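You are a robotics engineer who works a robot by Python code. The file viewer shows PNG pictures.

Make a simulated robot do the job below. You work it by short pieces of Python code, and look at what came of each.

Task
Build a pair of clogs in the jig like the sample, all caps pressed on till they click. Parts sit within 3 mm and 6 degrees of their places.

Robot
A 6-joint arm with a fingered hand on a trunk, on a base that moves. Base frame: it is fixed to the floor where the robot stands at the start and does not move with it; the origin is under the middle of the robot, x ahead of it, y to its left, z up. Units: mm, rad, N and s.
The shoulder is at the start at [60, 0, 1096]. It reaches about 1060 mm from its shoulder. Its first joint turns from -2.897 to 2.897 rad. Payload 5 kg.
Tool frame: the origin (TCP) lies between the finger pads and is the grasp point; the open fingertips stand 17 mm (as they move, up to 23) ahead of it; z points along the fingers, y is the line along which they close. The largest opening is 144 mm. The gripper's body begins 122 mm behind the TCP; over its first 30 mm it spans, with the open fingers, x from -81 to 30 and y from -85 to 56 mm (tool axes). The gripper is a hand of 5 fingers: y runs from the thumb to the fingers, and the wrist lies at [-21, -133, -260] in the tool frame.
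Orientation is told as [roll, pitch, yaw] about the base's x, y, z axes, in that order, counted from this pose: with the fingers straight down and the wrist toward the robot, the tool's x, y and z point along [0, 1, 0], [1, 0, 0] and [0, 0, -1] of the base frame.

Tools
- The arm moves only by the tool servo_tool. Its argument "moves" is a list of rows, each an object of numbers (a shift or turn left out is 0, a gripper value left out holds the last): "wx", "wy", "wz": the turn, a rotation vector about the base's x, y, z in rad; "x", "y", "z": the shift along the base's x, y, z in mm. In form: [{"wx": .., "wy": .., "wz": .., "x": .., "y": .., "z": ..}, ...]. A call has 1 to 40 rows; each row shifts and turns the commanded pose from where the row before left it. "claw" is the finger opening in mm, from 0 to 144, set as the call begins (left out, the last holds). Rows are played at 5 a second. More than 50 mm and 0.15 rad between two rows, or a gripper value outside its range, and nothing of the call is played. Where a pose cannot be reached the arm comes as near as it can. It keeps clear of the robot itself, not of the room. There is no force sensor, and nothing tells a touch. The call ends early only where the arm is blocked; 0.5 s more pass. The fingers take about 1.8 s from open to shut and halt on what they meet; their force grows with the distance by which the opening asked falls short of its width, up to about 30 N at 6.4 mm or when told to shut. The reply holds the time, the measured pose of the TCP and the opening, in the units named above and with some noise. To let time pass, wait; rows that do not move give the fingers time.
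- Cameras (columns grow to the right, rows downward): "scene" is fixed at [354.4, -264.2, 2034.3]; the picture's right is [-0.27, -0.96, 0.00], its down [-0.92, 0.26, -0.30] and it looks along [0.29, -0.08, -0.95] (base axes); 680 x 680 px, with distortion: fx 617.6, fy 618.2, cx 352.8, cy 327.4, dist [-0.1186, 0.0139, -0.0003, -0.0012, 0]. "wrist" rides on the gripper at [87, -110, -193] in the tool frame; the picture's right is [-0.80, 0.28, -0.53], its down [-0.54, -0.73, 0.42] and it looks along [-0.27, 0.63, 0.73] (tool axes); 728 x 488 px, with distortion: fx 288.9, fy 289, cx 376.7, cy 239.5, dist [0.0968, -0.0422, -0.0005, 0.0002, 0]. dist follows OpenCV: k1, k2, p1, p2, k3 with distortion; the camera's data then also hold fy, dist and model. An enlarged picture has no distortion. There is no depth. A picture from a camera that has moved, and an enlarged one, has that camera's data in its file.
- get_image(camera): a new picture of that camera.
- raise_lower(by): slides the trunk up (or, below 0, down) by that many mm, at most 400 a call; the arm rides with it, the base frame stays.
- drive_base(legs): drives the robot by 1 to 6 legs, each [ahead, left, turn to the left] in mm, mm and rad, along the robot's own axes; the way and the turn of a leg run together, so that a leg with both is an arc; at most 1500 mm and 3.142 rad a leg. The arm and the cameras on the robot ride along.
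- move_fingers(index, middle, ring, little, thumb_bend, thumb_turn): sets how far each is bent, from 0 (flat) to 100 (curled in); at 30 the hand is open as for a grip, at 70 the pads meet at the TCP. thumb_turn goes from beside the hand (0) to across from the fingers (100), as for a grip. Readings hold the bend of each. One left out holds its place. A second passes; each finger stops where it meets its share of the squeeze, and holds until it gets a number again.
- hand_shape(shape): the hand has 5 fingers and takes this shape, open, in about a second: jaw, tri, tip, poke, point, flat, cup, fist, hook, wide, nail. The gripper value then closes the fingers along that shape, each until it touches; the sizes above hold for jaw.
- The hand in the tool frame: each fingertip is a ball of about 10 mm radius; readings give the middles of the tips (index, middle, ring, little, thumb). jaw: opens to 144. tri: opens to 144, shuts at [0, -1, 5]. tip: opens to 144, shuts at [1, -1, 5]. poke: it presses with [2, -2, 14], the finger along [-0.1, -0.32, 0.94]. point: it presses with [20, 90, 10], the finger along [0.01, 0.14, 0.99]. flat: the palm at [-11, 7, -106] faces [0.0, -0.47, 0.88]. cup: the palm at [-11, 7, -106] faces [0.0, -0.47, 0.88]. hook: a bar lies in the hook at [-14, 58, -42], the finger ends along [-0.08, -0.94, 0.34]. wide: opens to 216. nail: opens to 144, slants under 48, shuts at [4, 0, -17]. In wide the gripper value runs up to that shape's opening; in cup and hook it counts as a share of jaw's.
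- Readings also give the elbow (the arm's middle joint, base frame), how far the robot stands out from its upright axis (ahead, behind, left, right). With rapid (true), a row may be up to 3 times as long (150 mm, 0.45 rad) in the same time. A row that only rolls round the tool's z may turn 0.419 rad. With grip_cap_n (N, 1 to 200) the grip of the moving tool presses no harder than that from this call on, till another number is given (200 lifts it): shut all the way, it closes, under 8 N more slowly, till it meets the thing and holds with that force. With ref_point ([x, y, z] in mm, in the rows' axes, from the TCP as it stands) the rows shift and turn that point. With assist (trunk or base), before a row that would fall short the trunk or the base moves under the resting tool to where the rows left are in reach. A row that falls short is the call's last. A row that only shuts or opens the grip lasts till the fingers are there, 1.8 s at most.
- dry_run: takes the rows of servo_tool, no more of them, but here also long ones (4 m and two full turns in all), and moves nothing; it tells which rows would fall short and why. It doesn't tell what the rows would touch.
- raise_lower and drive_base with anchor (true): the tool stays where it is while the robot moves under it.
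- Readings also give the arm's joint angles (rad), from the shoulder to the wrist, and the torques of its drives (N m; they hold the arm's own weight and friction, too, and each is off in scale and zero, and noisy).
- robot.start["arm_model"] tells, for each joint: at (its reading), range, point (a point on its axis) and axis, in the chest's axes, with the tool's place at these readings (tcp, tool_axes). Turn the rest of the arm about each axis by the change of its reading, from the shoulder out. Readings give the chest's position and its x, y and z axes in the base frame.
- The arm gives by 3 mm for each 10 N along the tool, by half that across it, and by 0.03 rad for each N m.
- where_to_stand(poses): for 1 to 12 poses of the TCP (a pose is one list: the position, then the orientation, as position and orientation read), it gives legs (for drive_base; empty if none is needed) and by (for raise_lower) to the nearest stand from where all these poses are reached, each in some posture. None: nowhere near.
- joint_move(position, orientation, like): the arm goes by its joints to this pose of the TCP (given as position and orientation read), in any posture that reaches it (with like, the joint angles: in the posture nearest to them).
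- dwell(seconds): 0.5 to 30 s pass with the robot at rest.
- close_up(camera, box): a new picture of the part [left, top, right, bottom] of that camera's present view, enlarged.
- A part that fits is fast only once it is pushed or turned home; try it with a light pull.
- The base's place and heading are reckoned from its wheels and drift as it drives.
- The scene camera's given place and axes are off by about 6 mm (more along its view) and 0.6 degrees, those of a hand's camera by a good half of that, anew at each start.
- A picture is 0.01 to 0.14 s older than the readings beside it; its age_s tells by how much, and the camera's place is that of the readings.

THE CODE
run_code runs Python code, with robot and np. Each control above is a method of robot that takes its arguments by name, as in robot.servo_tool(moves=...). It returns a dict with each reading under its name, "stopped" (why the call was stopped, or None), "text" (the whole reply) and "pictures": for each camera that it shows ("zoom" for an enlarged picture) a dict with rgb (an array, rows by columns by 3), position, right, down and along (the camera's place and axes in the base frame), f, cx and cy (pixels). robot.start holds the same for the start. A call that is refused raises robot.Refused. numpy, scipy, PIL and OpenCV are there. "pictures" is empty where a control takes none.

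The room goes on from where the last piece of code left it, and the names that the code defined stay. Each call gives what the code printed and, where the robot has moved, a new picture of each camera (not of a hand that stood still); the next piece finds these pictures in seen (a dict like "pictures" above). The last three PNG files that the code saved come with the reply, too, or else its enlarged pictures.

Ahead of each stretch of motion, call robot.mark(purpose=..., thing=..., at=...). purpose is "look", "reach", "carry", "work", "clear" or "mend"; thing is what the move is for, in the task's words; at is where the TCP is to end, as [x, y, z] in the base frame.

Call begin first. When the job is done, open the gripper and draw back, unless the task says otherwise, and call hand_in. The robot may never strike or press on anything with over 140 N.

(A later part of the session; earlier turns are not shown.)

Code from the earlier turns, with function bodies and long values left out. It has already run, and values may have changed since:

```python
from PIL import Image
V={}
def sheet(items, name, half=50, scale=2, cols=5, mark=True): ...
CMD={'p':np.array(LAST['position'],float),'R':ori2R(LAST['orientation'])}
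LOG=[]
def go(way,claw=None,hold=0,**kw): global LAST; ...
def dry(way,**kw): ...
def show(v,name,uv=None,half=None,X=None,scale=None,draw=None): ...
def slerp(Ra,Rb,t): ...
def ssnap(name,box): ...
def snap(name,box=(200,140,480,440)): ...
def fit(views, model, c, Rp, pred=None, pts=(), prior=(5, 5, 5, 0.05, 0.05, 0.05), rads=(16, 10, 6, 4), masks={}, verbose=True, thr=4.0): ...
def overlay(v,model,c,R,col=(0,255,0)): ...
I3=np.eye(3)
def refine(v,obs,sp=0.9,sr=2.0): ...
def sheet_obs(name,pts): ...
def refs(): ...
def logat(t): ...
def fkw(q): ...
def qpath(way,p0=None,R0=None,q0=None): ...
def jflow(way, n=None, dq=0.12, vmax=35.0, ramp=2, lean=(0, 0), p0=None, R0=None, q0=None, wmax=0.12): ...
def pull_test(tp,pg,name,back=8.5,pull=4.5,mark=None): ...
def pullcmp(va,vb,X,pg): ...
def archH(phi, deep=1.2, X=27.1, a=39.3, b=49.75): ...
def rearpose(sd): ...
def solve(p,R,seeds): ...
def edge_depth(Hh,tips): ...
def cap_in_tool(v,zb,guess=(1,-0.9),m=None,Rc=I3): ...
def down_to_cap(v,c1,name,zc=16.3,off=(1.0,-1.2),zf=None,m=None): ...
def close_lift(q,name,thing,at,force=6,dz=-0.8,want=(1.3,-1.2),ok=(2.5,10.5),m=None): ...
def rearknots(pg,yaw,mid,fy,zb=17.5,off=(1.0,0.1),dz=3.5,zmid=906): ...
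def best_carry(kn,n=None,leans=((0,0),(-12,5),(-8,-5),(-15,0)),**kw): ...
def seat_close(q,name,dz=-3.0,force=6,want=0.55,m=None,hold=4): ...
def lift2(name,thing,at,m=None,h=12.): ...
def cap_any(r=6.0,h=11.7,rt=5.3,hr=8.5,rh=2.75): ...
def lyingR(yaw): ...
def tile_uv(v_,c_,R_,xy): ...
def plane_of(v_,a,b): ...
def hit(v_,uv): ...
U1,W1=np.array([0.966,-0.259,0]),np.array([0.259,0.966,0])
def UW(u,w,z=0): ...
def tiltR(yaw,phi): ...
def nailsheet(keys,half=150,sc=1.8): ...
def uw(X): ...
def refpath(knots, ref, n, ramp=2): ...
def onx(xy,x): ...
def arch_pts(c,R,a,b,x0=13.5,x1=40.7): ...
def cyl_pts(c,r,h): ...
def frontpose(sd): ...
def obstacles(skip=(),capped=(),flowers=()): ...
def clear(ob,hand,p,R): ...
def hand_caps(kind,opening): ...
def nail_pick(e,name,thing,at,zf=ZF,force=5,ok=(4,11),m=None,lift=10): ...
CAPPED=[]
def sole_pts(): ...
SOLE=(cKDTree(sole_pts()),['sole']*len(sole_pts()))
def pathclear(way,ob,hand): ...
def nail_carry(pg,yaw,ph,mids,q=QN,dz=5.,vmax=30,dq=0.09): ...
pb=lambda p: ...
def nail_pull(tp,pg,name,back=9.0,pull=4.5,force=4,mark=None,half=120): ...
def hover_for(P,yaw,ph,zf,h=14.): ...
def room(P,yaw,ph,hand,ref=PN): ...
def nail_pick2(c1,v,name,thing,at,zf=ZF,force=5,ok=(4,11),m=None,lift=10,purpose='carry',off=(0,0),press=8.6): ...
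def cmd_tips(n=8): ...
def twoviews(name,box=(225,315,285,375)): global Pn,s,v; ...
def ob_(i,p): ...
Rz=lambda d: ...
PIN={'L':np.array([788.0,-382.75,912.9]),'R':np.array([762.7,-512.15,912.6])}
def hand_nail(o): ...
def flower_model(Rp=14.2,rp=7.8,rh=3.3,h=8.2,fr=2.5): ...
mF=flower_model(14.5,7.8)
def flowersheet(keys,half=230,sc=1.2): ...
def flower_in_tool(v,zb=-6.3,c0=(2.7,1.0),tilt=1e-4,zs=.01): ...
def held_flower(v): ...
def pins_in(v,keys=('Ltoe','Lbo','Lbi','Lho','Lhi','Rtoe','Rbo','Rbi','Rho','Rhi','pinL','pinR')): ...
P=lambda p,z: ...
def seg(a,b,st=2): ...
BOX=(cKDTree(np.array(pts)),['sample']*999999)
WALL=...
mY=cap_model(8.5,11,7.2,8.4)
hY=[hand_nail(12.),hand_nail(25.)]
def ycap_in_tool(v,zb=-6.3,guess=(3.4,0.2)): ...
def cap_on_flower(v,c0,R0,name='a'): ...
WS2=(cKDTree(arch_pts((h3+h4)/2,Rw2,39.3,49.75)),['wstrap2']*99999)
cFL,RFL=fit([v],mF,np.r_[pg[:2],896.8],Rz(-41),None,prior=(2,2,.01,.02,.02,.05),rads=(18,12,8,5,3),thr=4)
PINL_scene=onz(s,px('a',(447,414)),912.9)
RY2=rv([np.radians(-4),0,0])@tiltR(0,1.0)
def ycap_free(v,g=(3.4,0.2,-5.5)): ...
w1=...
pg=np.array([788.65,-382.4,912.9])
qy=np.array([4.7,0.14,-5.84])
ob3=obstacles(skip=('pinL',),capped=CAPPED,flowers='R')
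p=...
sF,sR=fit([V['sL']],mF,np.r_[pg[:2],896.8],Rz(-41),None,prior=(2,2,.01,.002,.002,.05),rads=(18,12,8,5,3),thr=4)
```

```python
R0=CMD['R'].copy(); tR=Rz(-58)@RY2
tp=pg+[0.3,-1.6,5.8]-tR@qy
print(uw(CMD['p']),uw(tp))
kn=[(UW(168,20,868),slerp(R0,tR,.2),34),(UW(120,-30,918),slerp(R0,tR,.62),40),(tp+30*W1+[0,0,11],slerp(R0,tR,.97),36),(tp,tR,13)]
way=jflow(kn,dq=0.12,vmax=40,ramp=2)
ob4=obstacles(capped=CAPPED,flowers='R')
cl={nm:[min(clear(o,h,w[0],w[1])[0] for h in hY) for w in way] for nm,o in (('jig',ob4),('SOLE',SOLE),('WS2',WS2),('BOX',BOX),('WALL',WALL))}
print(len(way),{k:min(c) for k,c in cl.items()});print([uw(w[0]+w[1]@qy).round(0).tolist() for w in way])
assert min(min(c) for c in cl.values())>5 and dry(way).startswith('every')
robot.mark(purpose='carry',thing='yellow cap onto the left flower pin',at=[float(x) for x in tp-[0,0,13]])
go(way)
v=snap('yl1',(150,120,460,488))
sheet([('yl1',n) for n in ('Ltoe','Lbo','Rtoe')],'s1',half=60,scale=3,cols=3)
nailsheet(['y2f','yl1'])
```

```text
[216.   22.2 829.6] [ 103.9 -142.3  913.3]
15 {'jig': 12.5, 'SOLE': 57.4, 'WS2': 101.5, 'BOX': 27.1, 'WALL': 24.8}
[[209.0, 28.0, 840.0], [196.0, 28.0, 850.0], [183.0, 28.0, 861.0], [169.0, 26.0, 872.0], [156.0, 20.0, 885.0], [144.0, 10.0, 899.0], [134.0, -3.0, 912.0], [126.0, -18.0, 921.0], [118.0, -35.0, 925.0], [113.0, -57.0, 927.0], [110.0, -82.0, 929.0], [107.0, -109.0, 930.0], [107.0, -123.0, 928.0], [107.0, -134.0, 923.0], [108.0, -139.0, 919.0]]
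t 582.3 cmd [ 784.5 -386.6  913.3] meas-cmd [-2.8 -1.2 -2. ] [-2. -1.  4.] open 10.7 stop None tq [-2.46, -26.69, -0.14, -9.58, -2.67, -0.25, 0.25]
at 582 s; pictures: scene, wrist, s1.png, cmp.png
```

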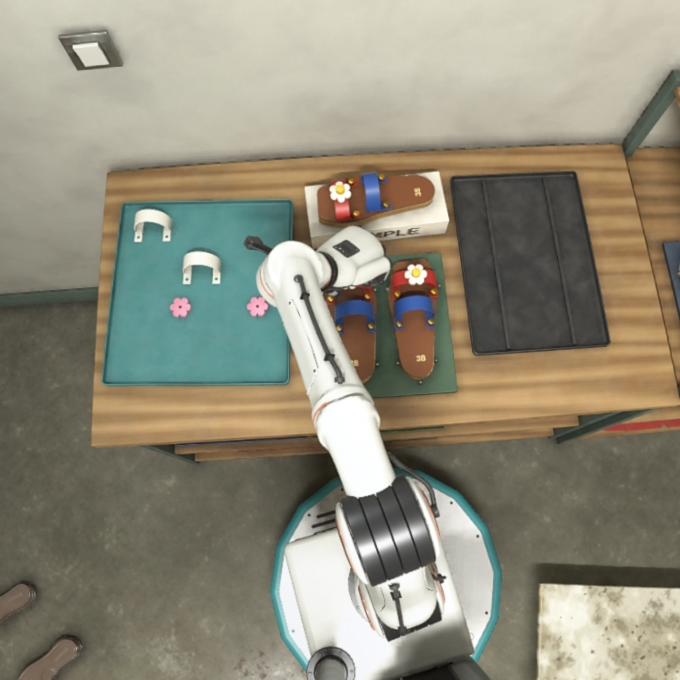

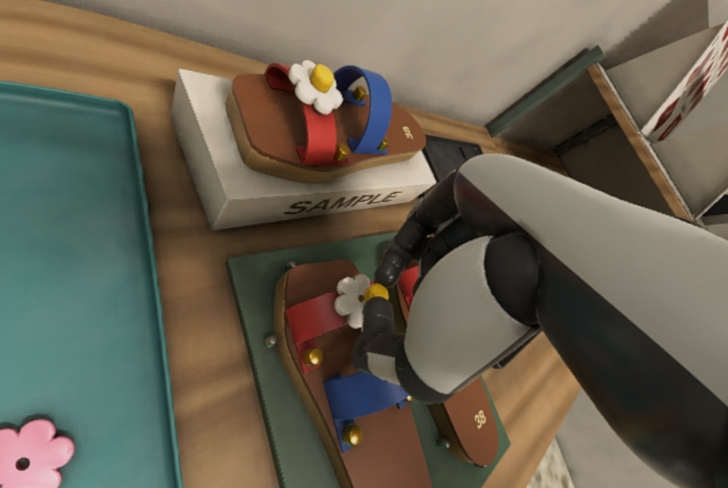

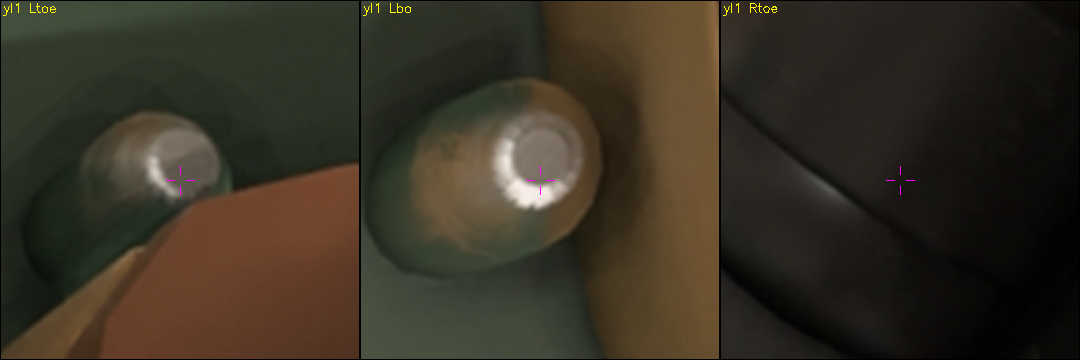

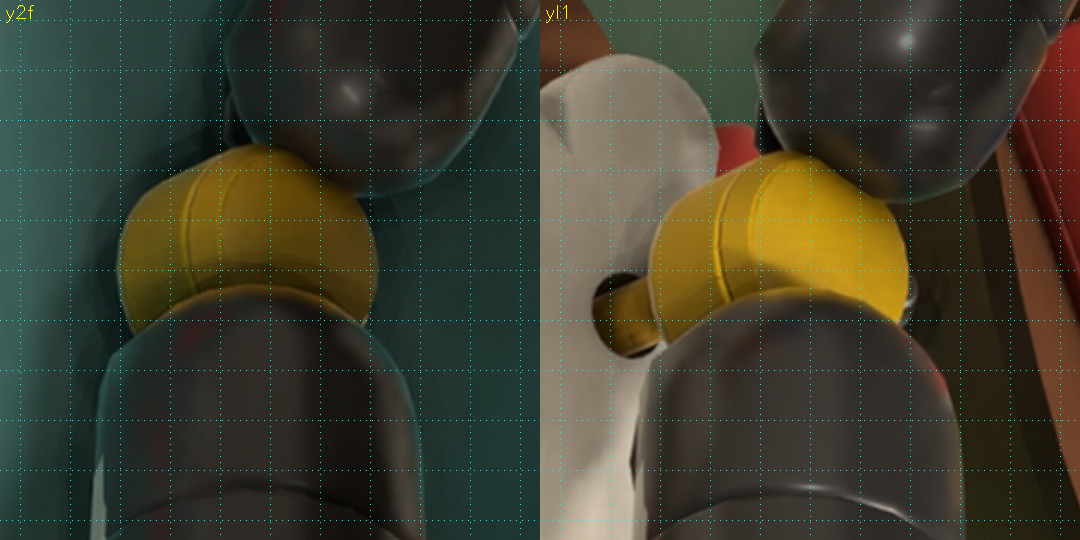

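```python
refine(v,sheet_obs('s1',[(186,158),(542,154)]))
cF,RF=fit([v],mF,sF,sR,None,prior=(2,2,.01,.002,.002,.05),rads=(18,12,8,5,3),thr=4)
print('flower seen - known',(cF-np.r_[788.86,-381.72,896.8]).round(2))
for zb in (-5.8,-5.2,-4.6):
    c,_=fit([v],mY,v['tp']+v['tR']@[5,0.1,zb],I3,None,prior=(3,3,.01,1e-4,1e-4,1e-4),rads=(14,8,5,3),thr=2.5,verbose=False)
    print(zb,(v['tR'].T@(c-v['tp'])).round(2),(c-pg).round(2))
for k in ('y2f','yl1','yr1'):
    v_=V[k]
    c,R=fit([v_],mY,v_['tp']+v_['tR']@[4.8,0.1,-5.5],I3,None,prior=(3,3,1.5,.08,.08,1e-4),rads=(14,8,5,3,2),thr=2.5)
    print(k,(v_['tR'].T@(c-v_['tp'])).round(2))
c,R=fit([v],mY,v['tp']+v['tR']@[4.8,0.1,-5.3],I3,None,prior=(3,3,.01,.08,.08,1e-4),rads=(14,8,5,3,2),thr=2.5)
print((c-pg).round(2))
show(v,'a',X=c+[0,0,0],half=170,draw=[overlay(v,mF,cF,RF,(255,0,255)),overlay(v,mY,c,R)])
```

```text
view yl1 true-cmd [-1.71  1.45 -0.2 ] res 0.5
fit [ 788.82 -381.37  896.8 ] rpy [ -0.    -0.02 -42.17] n [79] inl 0.77 sd [0.06 0.07 0.01] [0.11 0.11 0.4 ]
flower seen - known [-0.04  0.35  0.  ]
-5.8 [ 5.3  -0.87 -5.83] [-1.46  1.06  5.52]
-5.2 [ 5.01 -0.47 -5.2 ] [-1.53  0.54  4.92]
-4.6 [ 4.74 -0.09 -4.58] [-1.6   0.04  4.33]
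fit [ 934.25 -252.16  833.45] rpy [0.1  1.98 0.  ] n [53] inl 0.91 sd [0.69 0.53 0.94] [0.73 1.2  0.01]
y2f [ 4.64  0.06 -5.6 ]
fit [ 786.84 -381.71  917.99] rpy [0.44 2.59 0.01] n [52] inl 0.94 sd [0.14 0.83 0.93] [1.02 0.85 0.01]
yl1 [ 4.84 -0.75 -5.35]
fit [ 763.02 -512.71  917.25] rpy [-0.73 -0.45  0.  ] n [55] inl 0.96 sd [0.13 0.73 0.92] [1.   0.85 0.01]
yr1 [ 3.64  0.31 -5.49]
fit [ 786.83 -381.75  917.94] rpy [0.46 2.6  0.01] n [52] inl 0.92 sd [0.12 0.18 0.01] [1.   0.85 0.01]
[-1.82  0.65  5.04]
at 582 s; pictures: a.png
```

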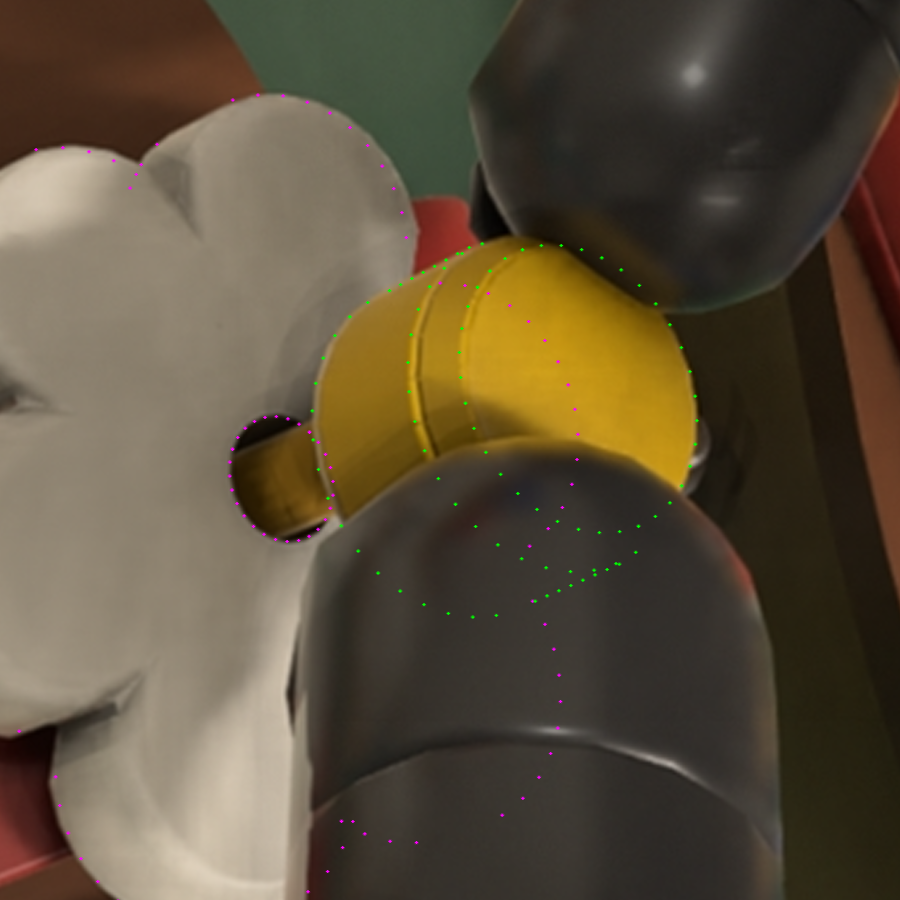

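```python
tp=CMD['p']-np.array([-1.55,0.0,4.6])
way=[(tp+[-0.3,0,3],tR,1e3),(tp+[0,0,1.8],tR,1e3)]
go(way)
v=snap('yl2',(150,120,460,488))
def cap_vs_pin(v,zb):
    cF,RF=fit([v],mF,sF,sR,None,prior=(2,2,.01,.002,.002,.05),rads=(18,12,8,5,3),thr=4)
    c,R=fit([v],mY,v['tp']+v['tR']@[4.8,-0.3,zb],I3,None,prior=(3,3,.01,.08,.08,1e-4),rads=(14,8,5,3,2),thr=2.5)
    d=c-(pg+cF-np.r_[788.86,-381.72,896.8]);print('cap-pin',d.round(2),'in tool',(v['tR'].T@(c-v['tp'])).round(2),'true-cmd',(v['tp']-v['cp']).round(2));return d
sheet([('yl2',n) for n in ('Ltoe','Lbo')],'s1',half=60,scale=3,cols=3)
cap_vs_pin(v,-4.9)
nailsheet(['yl1','yl2'])
```

```text
t 583.0 cmd [ 786.  -386.6  910.5] meas-cmd [-1.9  0.6 -0.4] [-6. -0.  4.] open 10.7 stop None tq [-0.95, -26.55, -0.09, -10.28, -2.45, -0.44, 0.13]
fit [ 789.58 -381.46  896.8 ] rpy [ -0.    -0.02 -42.24] n [68] inl 0.72 sd [0.07 0.08 0.01] [0.11 0.11 0.4 ]
fit [ 789.3  -382.18  914.79] rpy [0.16 2.22 0.  ] n [53] inl 0.96 sd [0.12 0.17 0.01] [0.99 0.86 0.01]
cap-pin [-0.07 -0.04  1.89] in tool [ 4.7  -0.44 -4.89] true-cmd [-0.81  1.33 -0.15]
at 583 s; pictures: scene, wrist, s1.png, cmp.png
```

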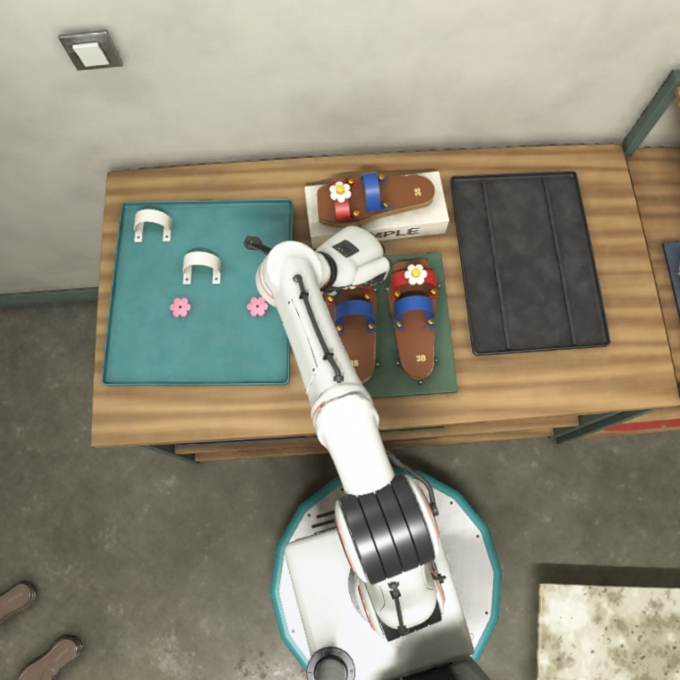

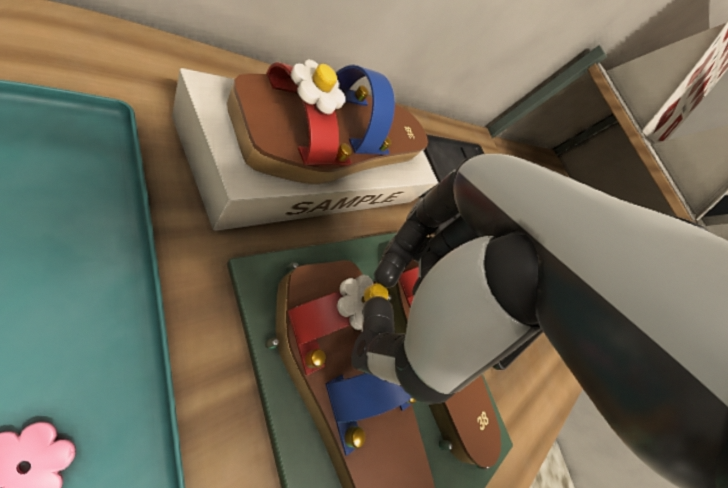

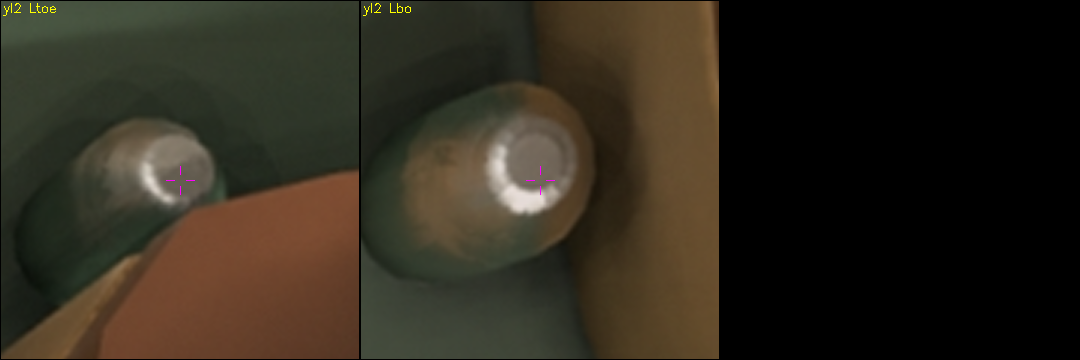

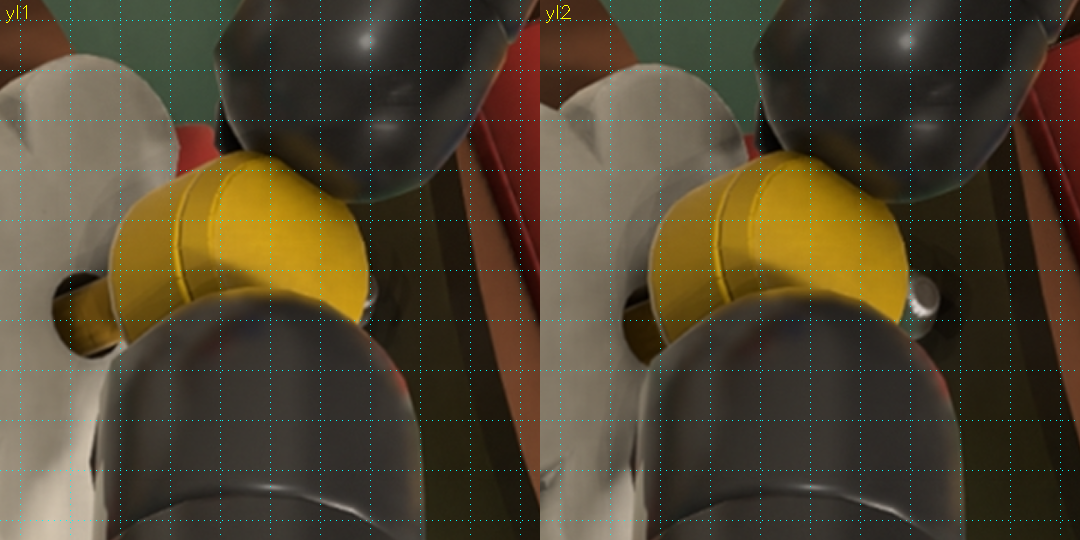

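```python
go([(tp+[0,0,-1.2],tR,1e3),(tp+[0,0,-4.8],tR,1e3)])
v=snap('yl3',(150,120,460,488))
cap_vs_pin(v,-4.9)
nailsheet(['yl2','yl3','yr2','yr3'])
```

```text
t 583.7 cmd [ 786.  -386.6  903.9] meas-cmd [-2.2  0.3  0.4] [-6. -0.  4.] open 10.7 stop None tq [-1.69, -27.18, 0.19, -9.25, -2.69, -0.39, 0.11]
fit [ 788.94 -382.5   896.8 ] rpy [  0.    -0.01 -42.08] n [64] inl 0.67 sd [0.08 0.08 0.01] [0.11 0.11 0.34]
fit [ 788.44 -383.26  908.26] rpy [-0.03  2.13 -0.  ] n [51] inl 0.92 sd [0.11 0.2  0.01] [1.05 0.83 0.01]
cap-pin [-0.29 -0.08 -4.64] in tool [ 4.69 -0.37 -4.89] true-cmd [-1.7   0.31 -0.08]
at 584 s; pictures: scene, wrist, cmp.png
```

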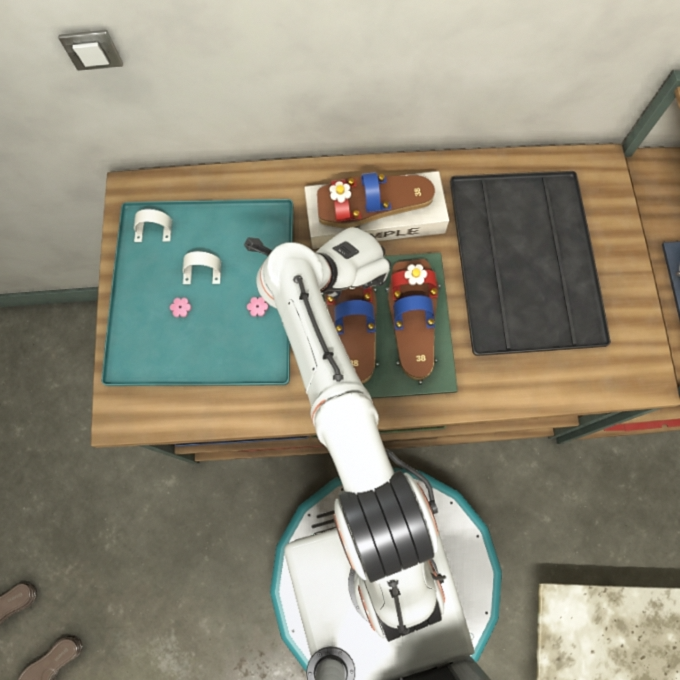

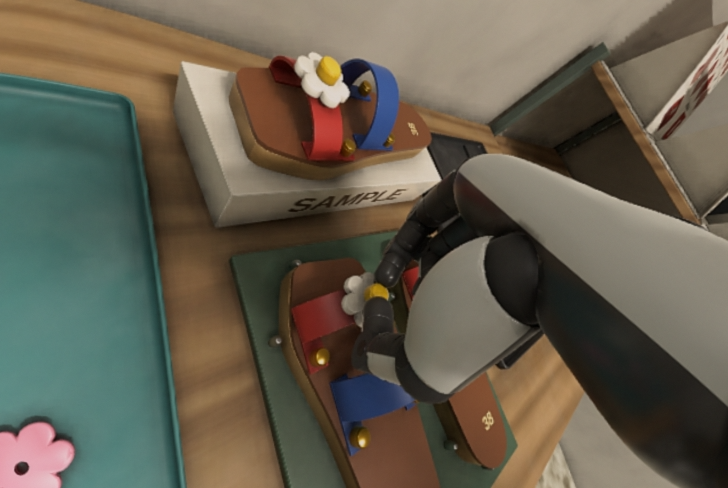

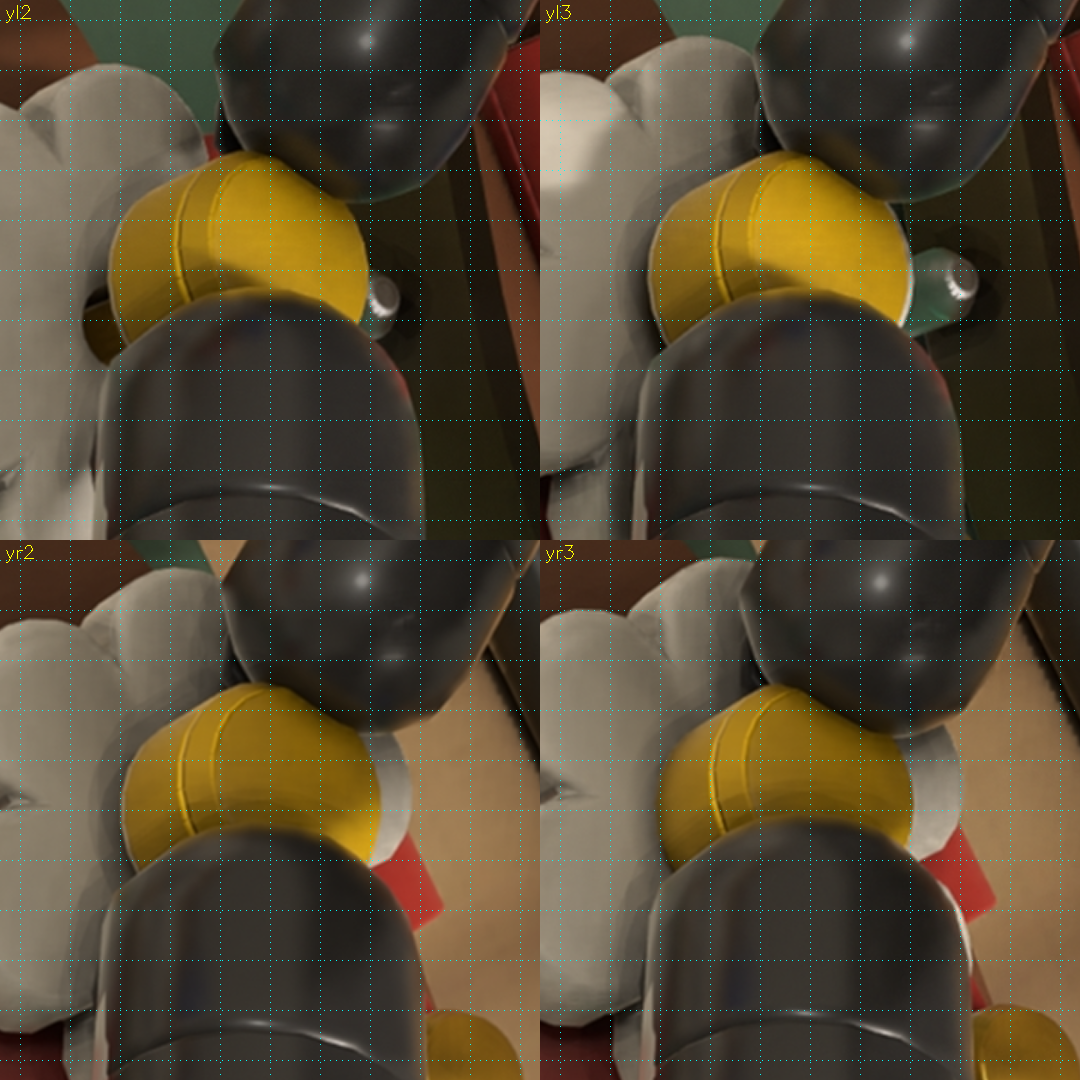

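```python
tp=tp+np.array([0.6,0.3,0])
robot.mark(purpose='work',thing='press the yellow cap home on the left clog',at=[float(x) for x in tp-[0,0,14]])
go([(tp+[0,0,-7.5],tR,1e3),(tp+[0,0,-11],tR,1e3),(tp+[0,0,-14],tR,1e3)],grip_cap_n=20,hold=1)
v=snap('yl4',(150,120,460,488))
cF4,RF4,cy4=cap_on_flower(v,sF,sR)
nailsheet(['yl3','yl4','yr2','yr3'])
for L in LOG:
    if 526<L[0]<538: print(L[0],L[1].round(1),L[3].round(1),(L[4]*1e3).round(0),L[6])
```

```text
t 584.9 cmd [ 786.6 -386.3  894.7] meas-cmd [-2.   0.8  3.4] [-6. -5.  4.] open 11.5 stop None tq [-1.19, -22.47, 0.78, -7.64, -1.55, -0.4, 0.1]
fit [ 788.85 -381.48  896.8 ] rpy [ -1.01  -0.89 -42.34] n [57] inl 0.74 sd [0.09 0.13 0.01] [0.55 0.69 0.39]
fit [ 788.6  -382.21  905.  ] rpy [ 0.  0. -0.] n [54] inl 0.81 sd [0.06 0.09 0.01] [0.01 0.01 0.01]
cap - flower [-0.25 -0.73  8.2 ] as height if centred 0.92 side -0.13
527.2 [ 759.9 -516.2  912.4] [-0.8  0.4 -1.6] [0. 1. 3.] [-2.58, -25.89, 0.66, -9.78, -2.0, -0.66, -0.01]
528.9 [ 759.7 -516.3  902.6] [-1.7  1.6 -1.1] [0. 1. 3.] [-2.02, -25.22, 0.58, -9.67, -2.16, -0.8, 0.13]
530.4 [ 759.7 -516.3  893.4] [-0.3  2.2  5.8] [-1. -7.  2.] [-2.01, -18.39, 0.95, -5.8, -0.68, -0.42, -0.18]
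531.3 [ 759.7 -516.3  899.1] [-1.4  1.9  0.4] [-2. -0.  2.] [-2.15, -22.88, 0.24, -8.35, -1.48, -0.48, 0.02]
532.3 [ 759.7 -516.3  904.4] [-2.1  0.1 -1.1] [1. 2. 1.] [-0.5, -25.55, -0.03, -9.98, -2.2, -0.7, 0.11]
533.8 [ 759.7 -516.3  904.4] [-1.8 -0.1 -0.6] [-0.  1.  5.] [-1.31, -25.33, 0.2, -9.95, -2.06, -0.61, 0.06]
534.9 [ 760.6 -502.   925.4] [-1.5  1.  -0.3] [-3.  2.  0.] [-1.87, -24.5, 0.1, -10.43, -2.09, -0.58, -0.02]
at 585 s; pictures: scene, wrist, a.png, cmp.png
```

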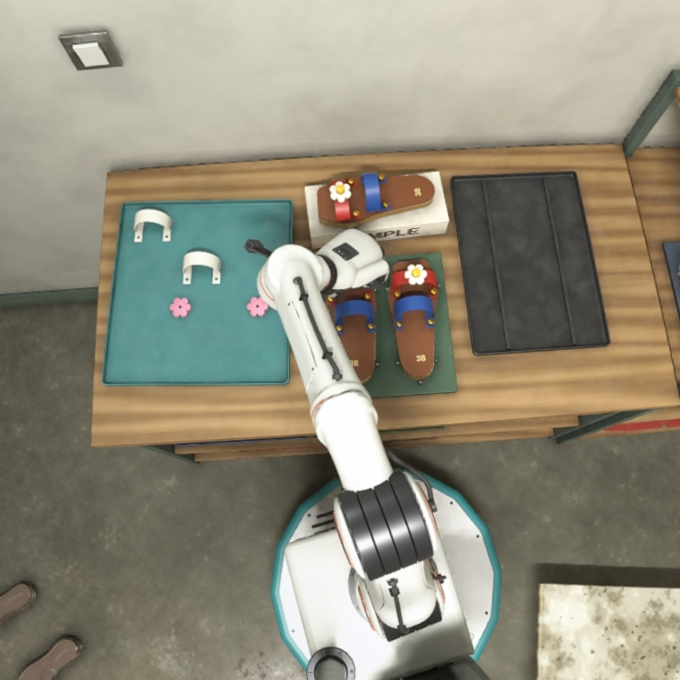

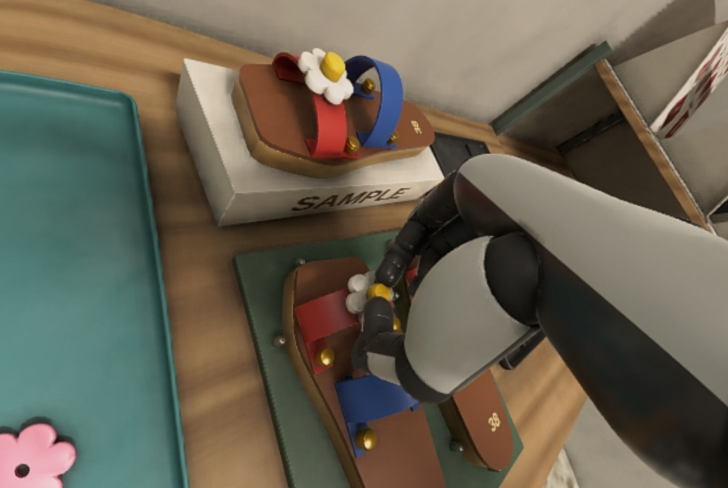

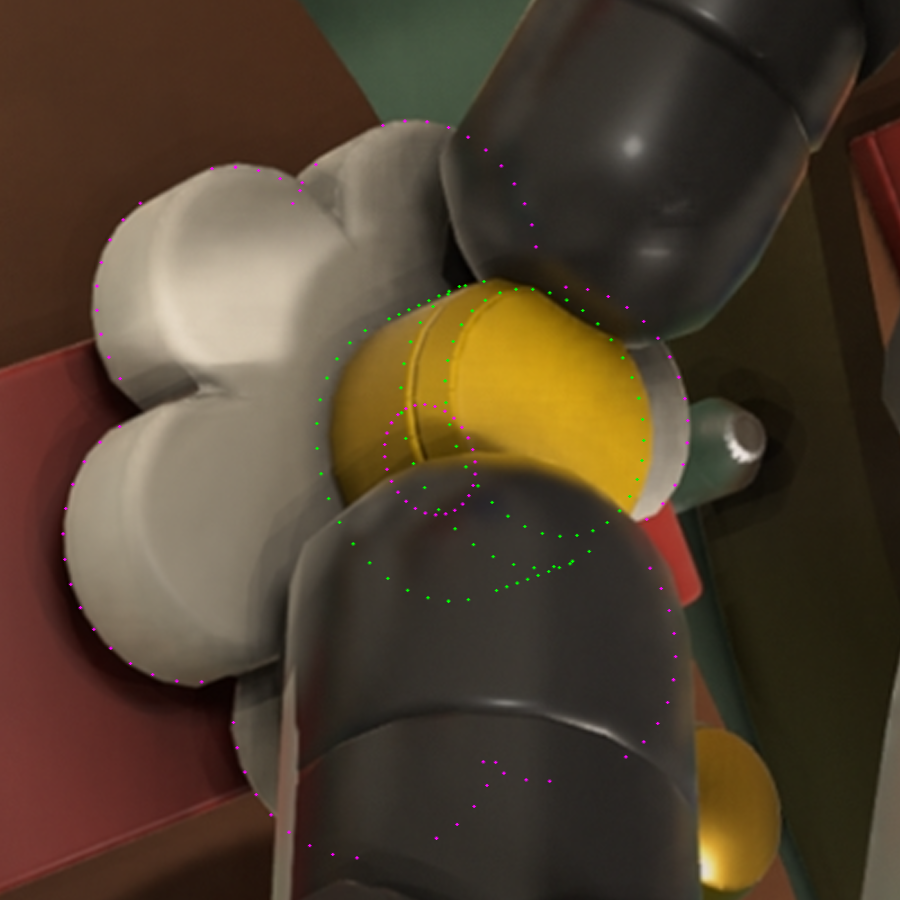

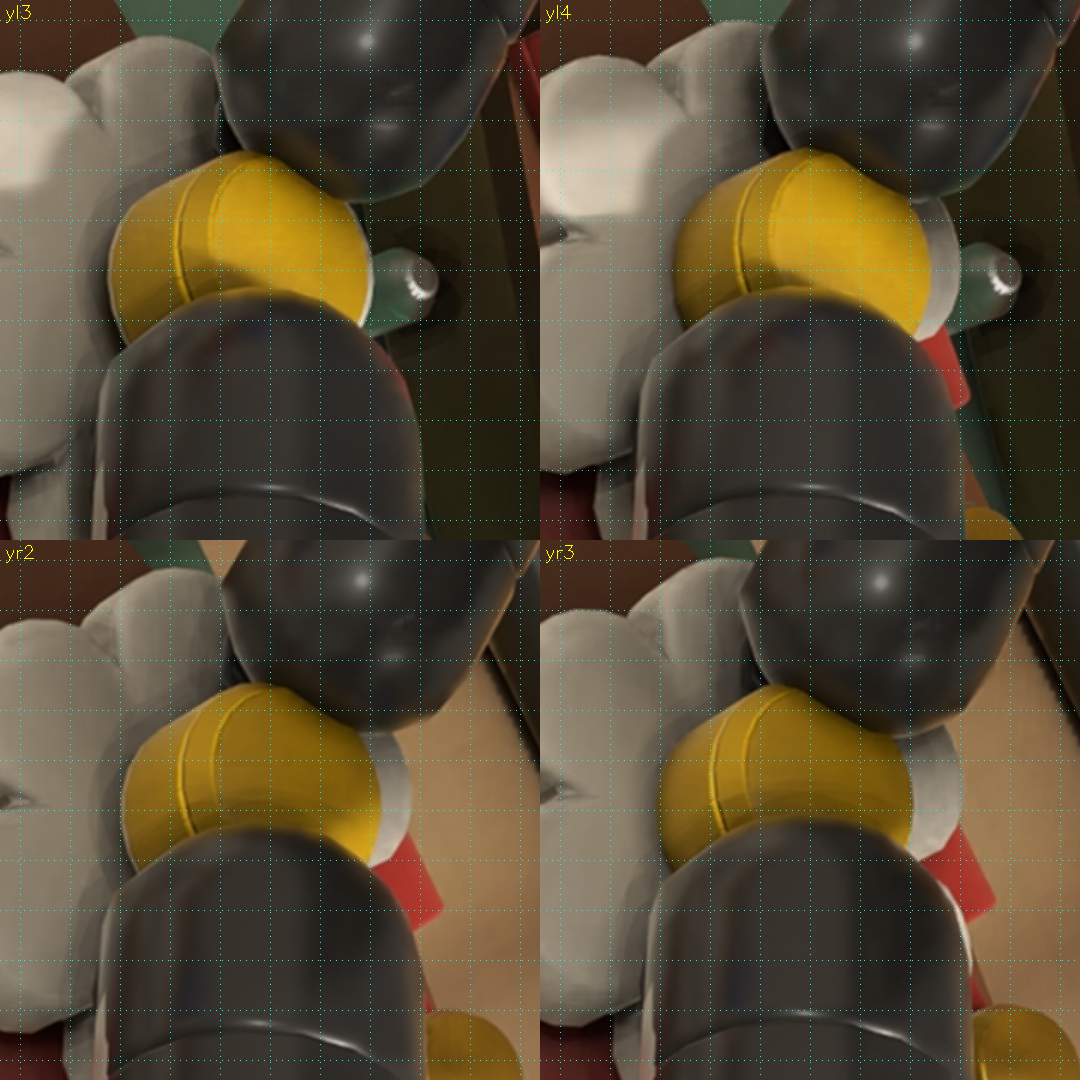

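```python
go([(tp+[0,0,-17],tR,1e3)],hold=1)
robot.mark(purpose='work',thing='light pull on the yellow cap of the left clog',at=[float(x) for x in tp-[0,0,5]])
go([(tp+[0,0,-13.5],tR,1e3),(tp+[0,0,-11],tR,1e3)],grip_cap_n=4)
v=snap('ylpa',(150,120,460,488))
cap_on_flower(v,sF,sR,'b')
go([(tp+[0,0,-8],tR,1e3),(tp+[0,0,-5],tR,1e3)])
v=snap('ylpb',(150,120,460,488))
cap_on_flower(v,sF,sR)
nailsheet(['ylpa','ylpb','yrpa','yrpb'])
```

```text
t 585.7 cmd [ 786.6 -386.3  891.7] meas-cmd [-1.7  1.6  4.6] [-2. -8.  5.] open 13.0 stop None tq [-1.67, -20.31, -0.23, -6.46, -1.22, -0.52, 0.06]
t 586.6 cmd [ 786.6 -386.3  897.7] meas-cmd [-1.2  0.8  1.1] [-2. -5.  4.] open 10.5 stop None tq [-1.17, -24.96, 0.02, -8.12, -2.39, -0.51, 0.02]
fit [ 790.33 -382.95  896.8 ] rpy [ -1.52  -1.49 -42.47] n [57] inl 0.72 sd [0.09 0.1  0.01] [0.44 0.71 0.39]
fit [ 790.2  -383.79  905.  ] rpy [0. 0. 0.] n [54] inl 0.81 sd [0.06 0.09 0.01] [0.01 0.01 0.01]
cap - flower [-0.13 -0.84  8.2 ] as height if centred 1.03 side 0.01
t 587.5 cmd [ 786.6 -386.3  903.7] meas-cmd [-2.8  1.6  0.2] [-5. -2.  7.] open 9.3 stop None tq [-1.14, -26.61, 0.23, -10.04, -2.68, -0.38, 0.15]
fit [ 789.8  -381.88  896.8 ] rpy [ -1.05  -0.58 -42.16] n [64] inl 0.67 sd [0.09 0.08 0.01] [0.38 0.66 0.4 ]
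fit [ 789.63 -382.53  905.  ] rpy [0. 0. 0.] n [52] inl 0.79 sd [0.07 0.11 0.01] [0.01 0.01 0.01]
cap - flower [-0.17 -0.64  8.2 ] as height if centred 0.81 side -0.06
at 587 s; pictures: scene, wrist, b.png, a.png, cmp.png
```

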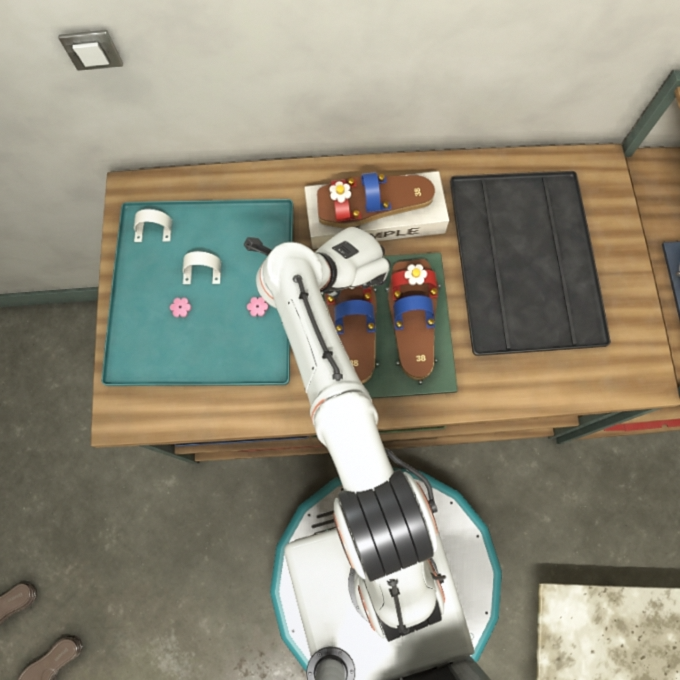

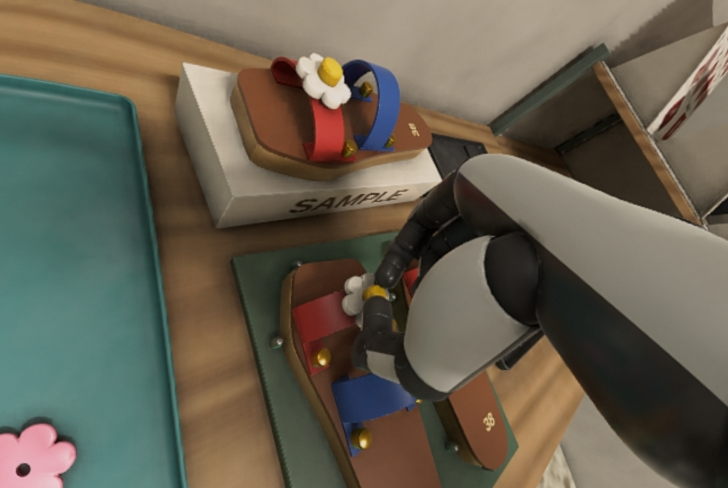

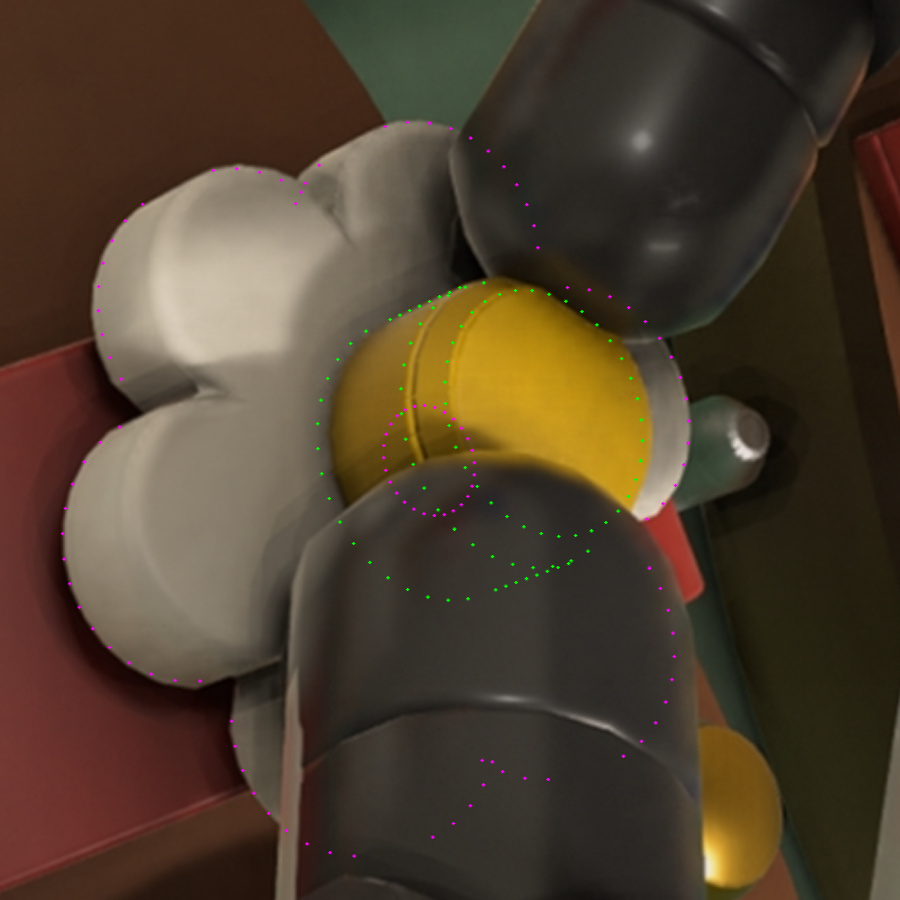

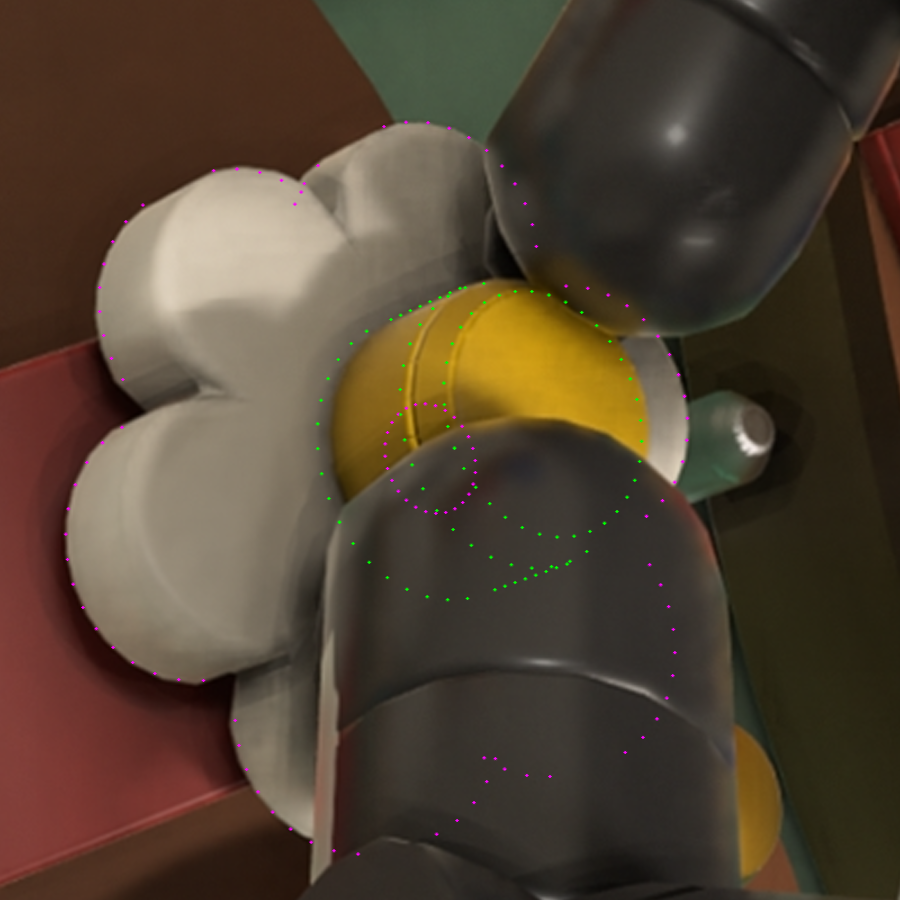

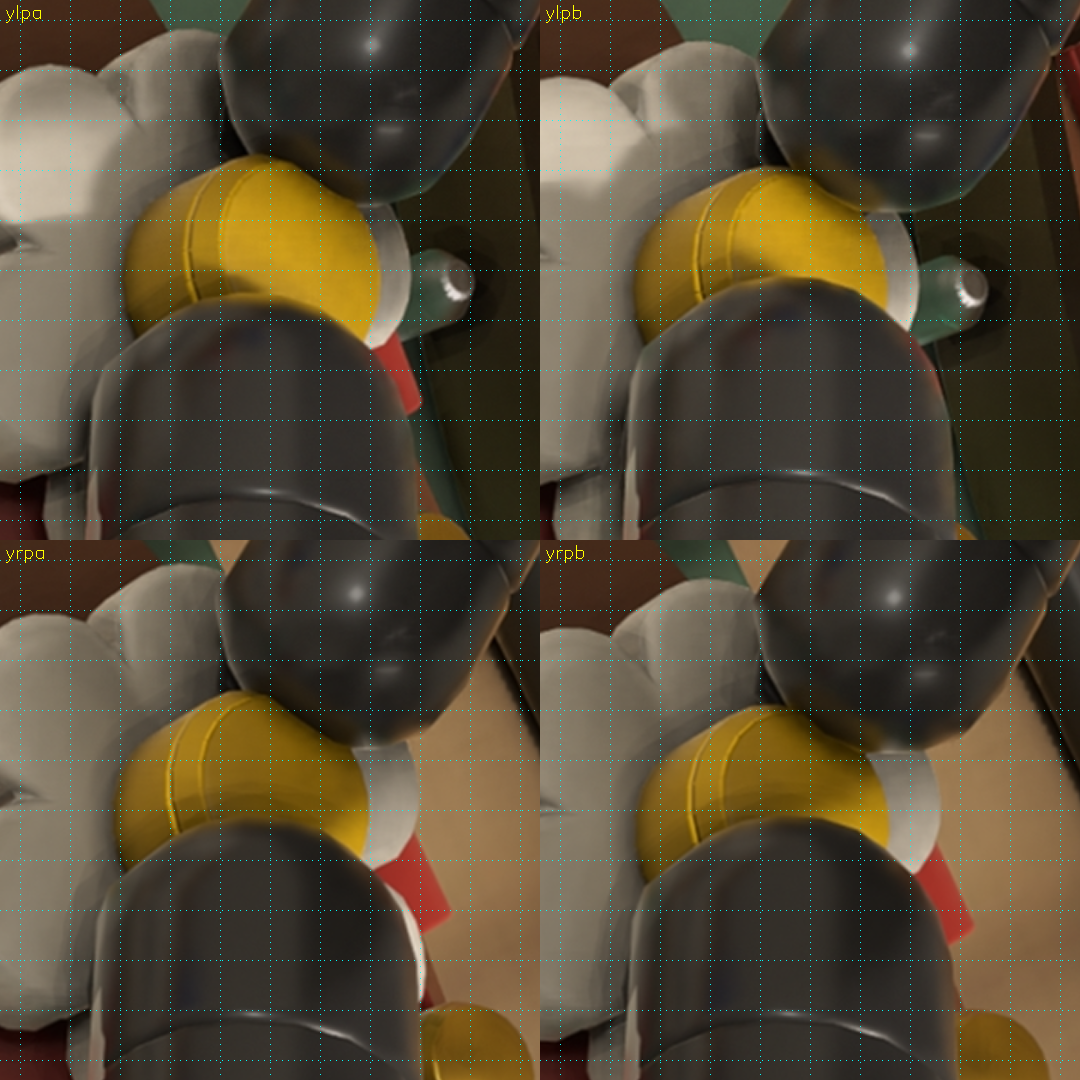

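```python
p=CMD['p'].copy(); R0=CMD['R'].copy()
pend=UW(20,90,1040); Rend=Rz(-58)@tiltR(0,0)
kn=[(p+[0,1,24],R0,14),(p+45*W1-12*U1+[0,0,70],slerp(R0,Rend,.4),36),(pend,Rend,42)]
way=jflow(kn,dq=0.1,vmax=42,ramp=2)
ob5=obstacles(capped=CAPPED,flowers='RL')
cl={nm:[clear(o,hY[1],w[0],w[1])[0] for w in way] for nm,o in (('jig',ob5),('WS2',WS2),('BOX',BOX))}
print(len(way),cl)
assert dry(way).startswith('every')
robot.mark(purpose='clear',thing='finished pair of clogs',at=[float(x) for x in pend])
go([],claw=24,hold=2,grip_cap_n=200)
v=snap('yl5',(150,120,460,488))
cap_on_flower(v,sF,sR,'b')
go(way)
s=ssnap('sFin',(300,160,470,405))
im=robot.close_up(camera='scene',box=[310,245,465,400])['pictures']['zoom']['rgb'];Image.fromarray(im).save('c.png')
show(s,'a',X=np.array([770.,-450,880]),half=330)
```

```text
11 {'jig': [6.7, 17.4, 35.1, 57.3, 81.2, 106.9, 133.0, 161.0, 188.8, 216.4, 230.6], 'WS2': [252.8, 256.7, 257.3, 250.2, 241.8, 235.1, 231.3, 228.5, 226.8, 221.8, 219.3], 'BOX': [71.8, 75.4, 81.7, 95.0, 110.3, 132.5, 158.3, 186.4, 214.2, 242.4, 255.9]}
t 589.4 cmd [ 786.6 -386.3  903.7] meas-cmd [-2.5  1.5  0.1] [-5. -2.  5.] open 24.0 stop None tq [-0.92, -26.76, 0.09, -9.7, -2.56, -0.3, 0.11]
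fit [ 789.54 -381.74  896.8 ] rpy [ -0.76  -1.14 -42.14] n [77] inl 0.74 sd [0.08 0.07 0.01] [0.35 0.59 0.32]
fit [ 789.34 -382.23  905.  ] rpy [-0.  0. -0.] n [66] inl 0.77 sd [0.06 0.08 0.01] [0.01 0.01 0.01]
cap - flower [-0.2  -0.49  8.2 ] as height if centred 0.64 side -0.11
t 592.2 cmd [ 763.6 -140.5 1040. ] meas-cmd [-1.8  1.6 -2.1] [ 1. -5.  1.] open 24.0 stop None tq [-0.44, -27.2, 0.85, -10.16, -2.97, -0.6, 0.1]
at 592 s; pictures: scene, wrist, b.png, c.png, a.png
```

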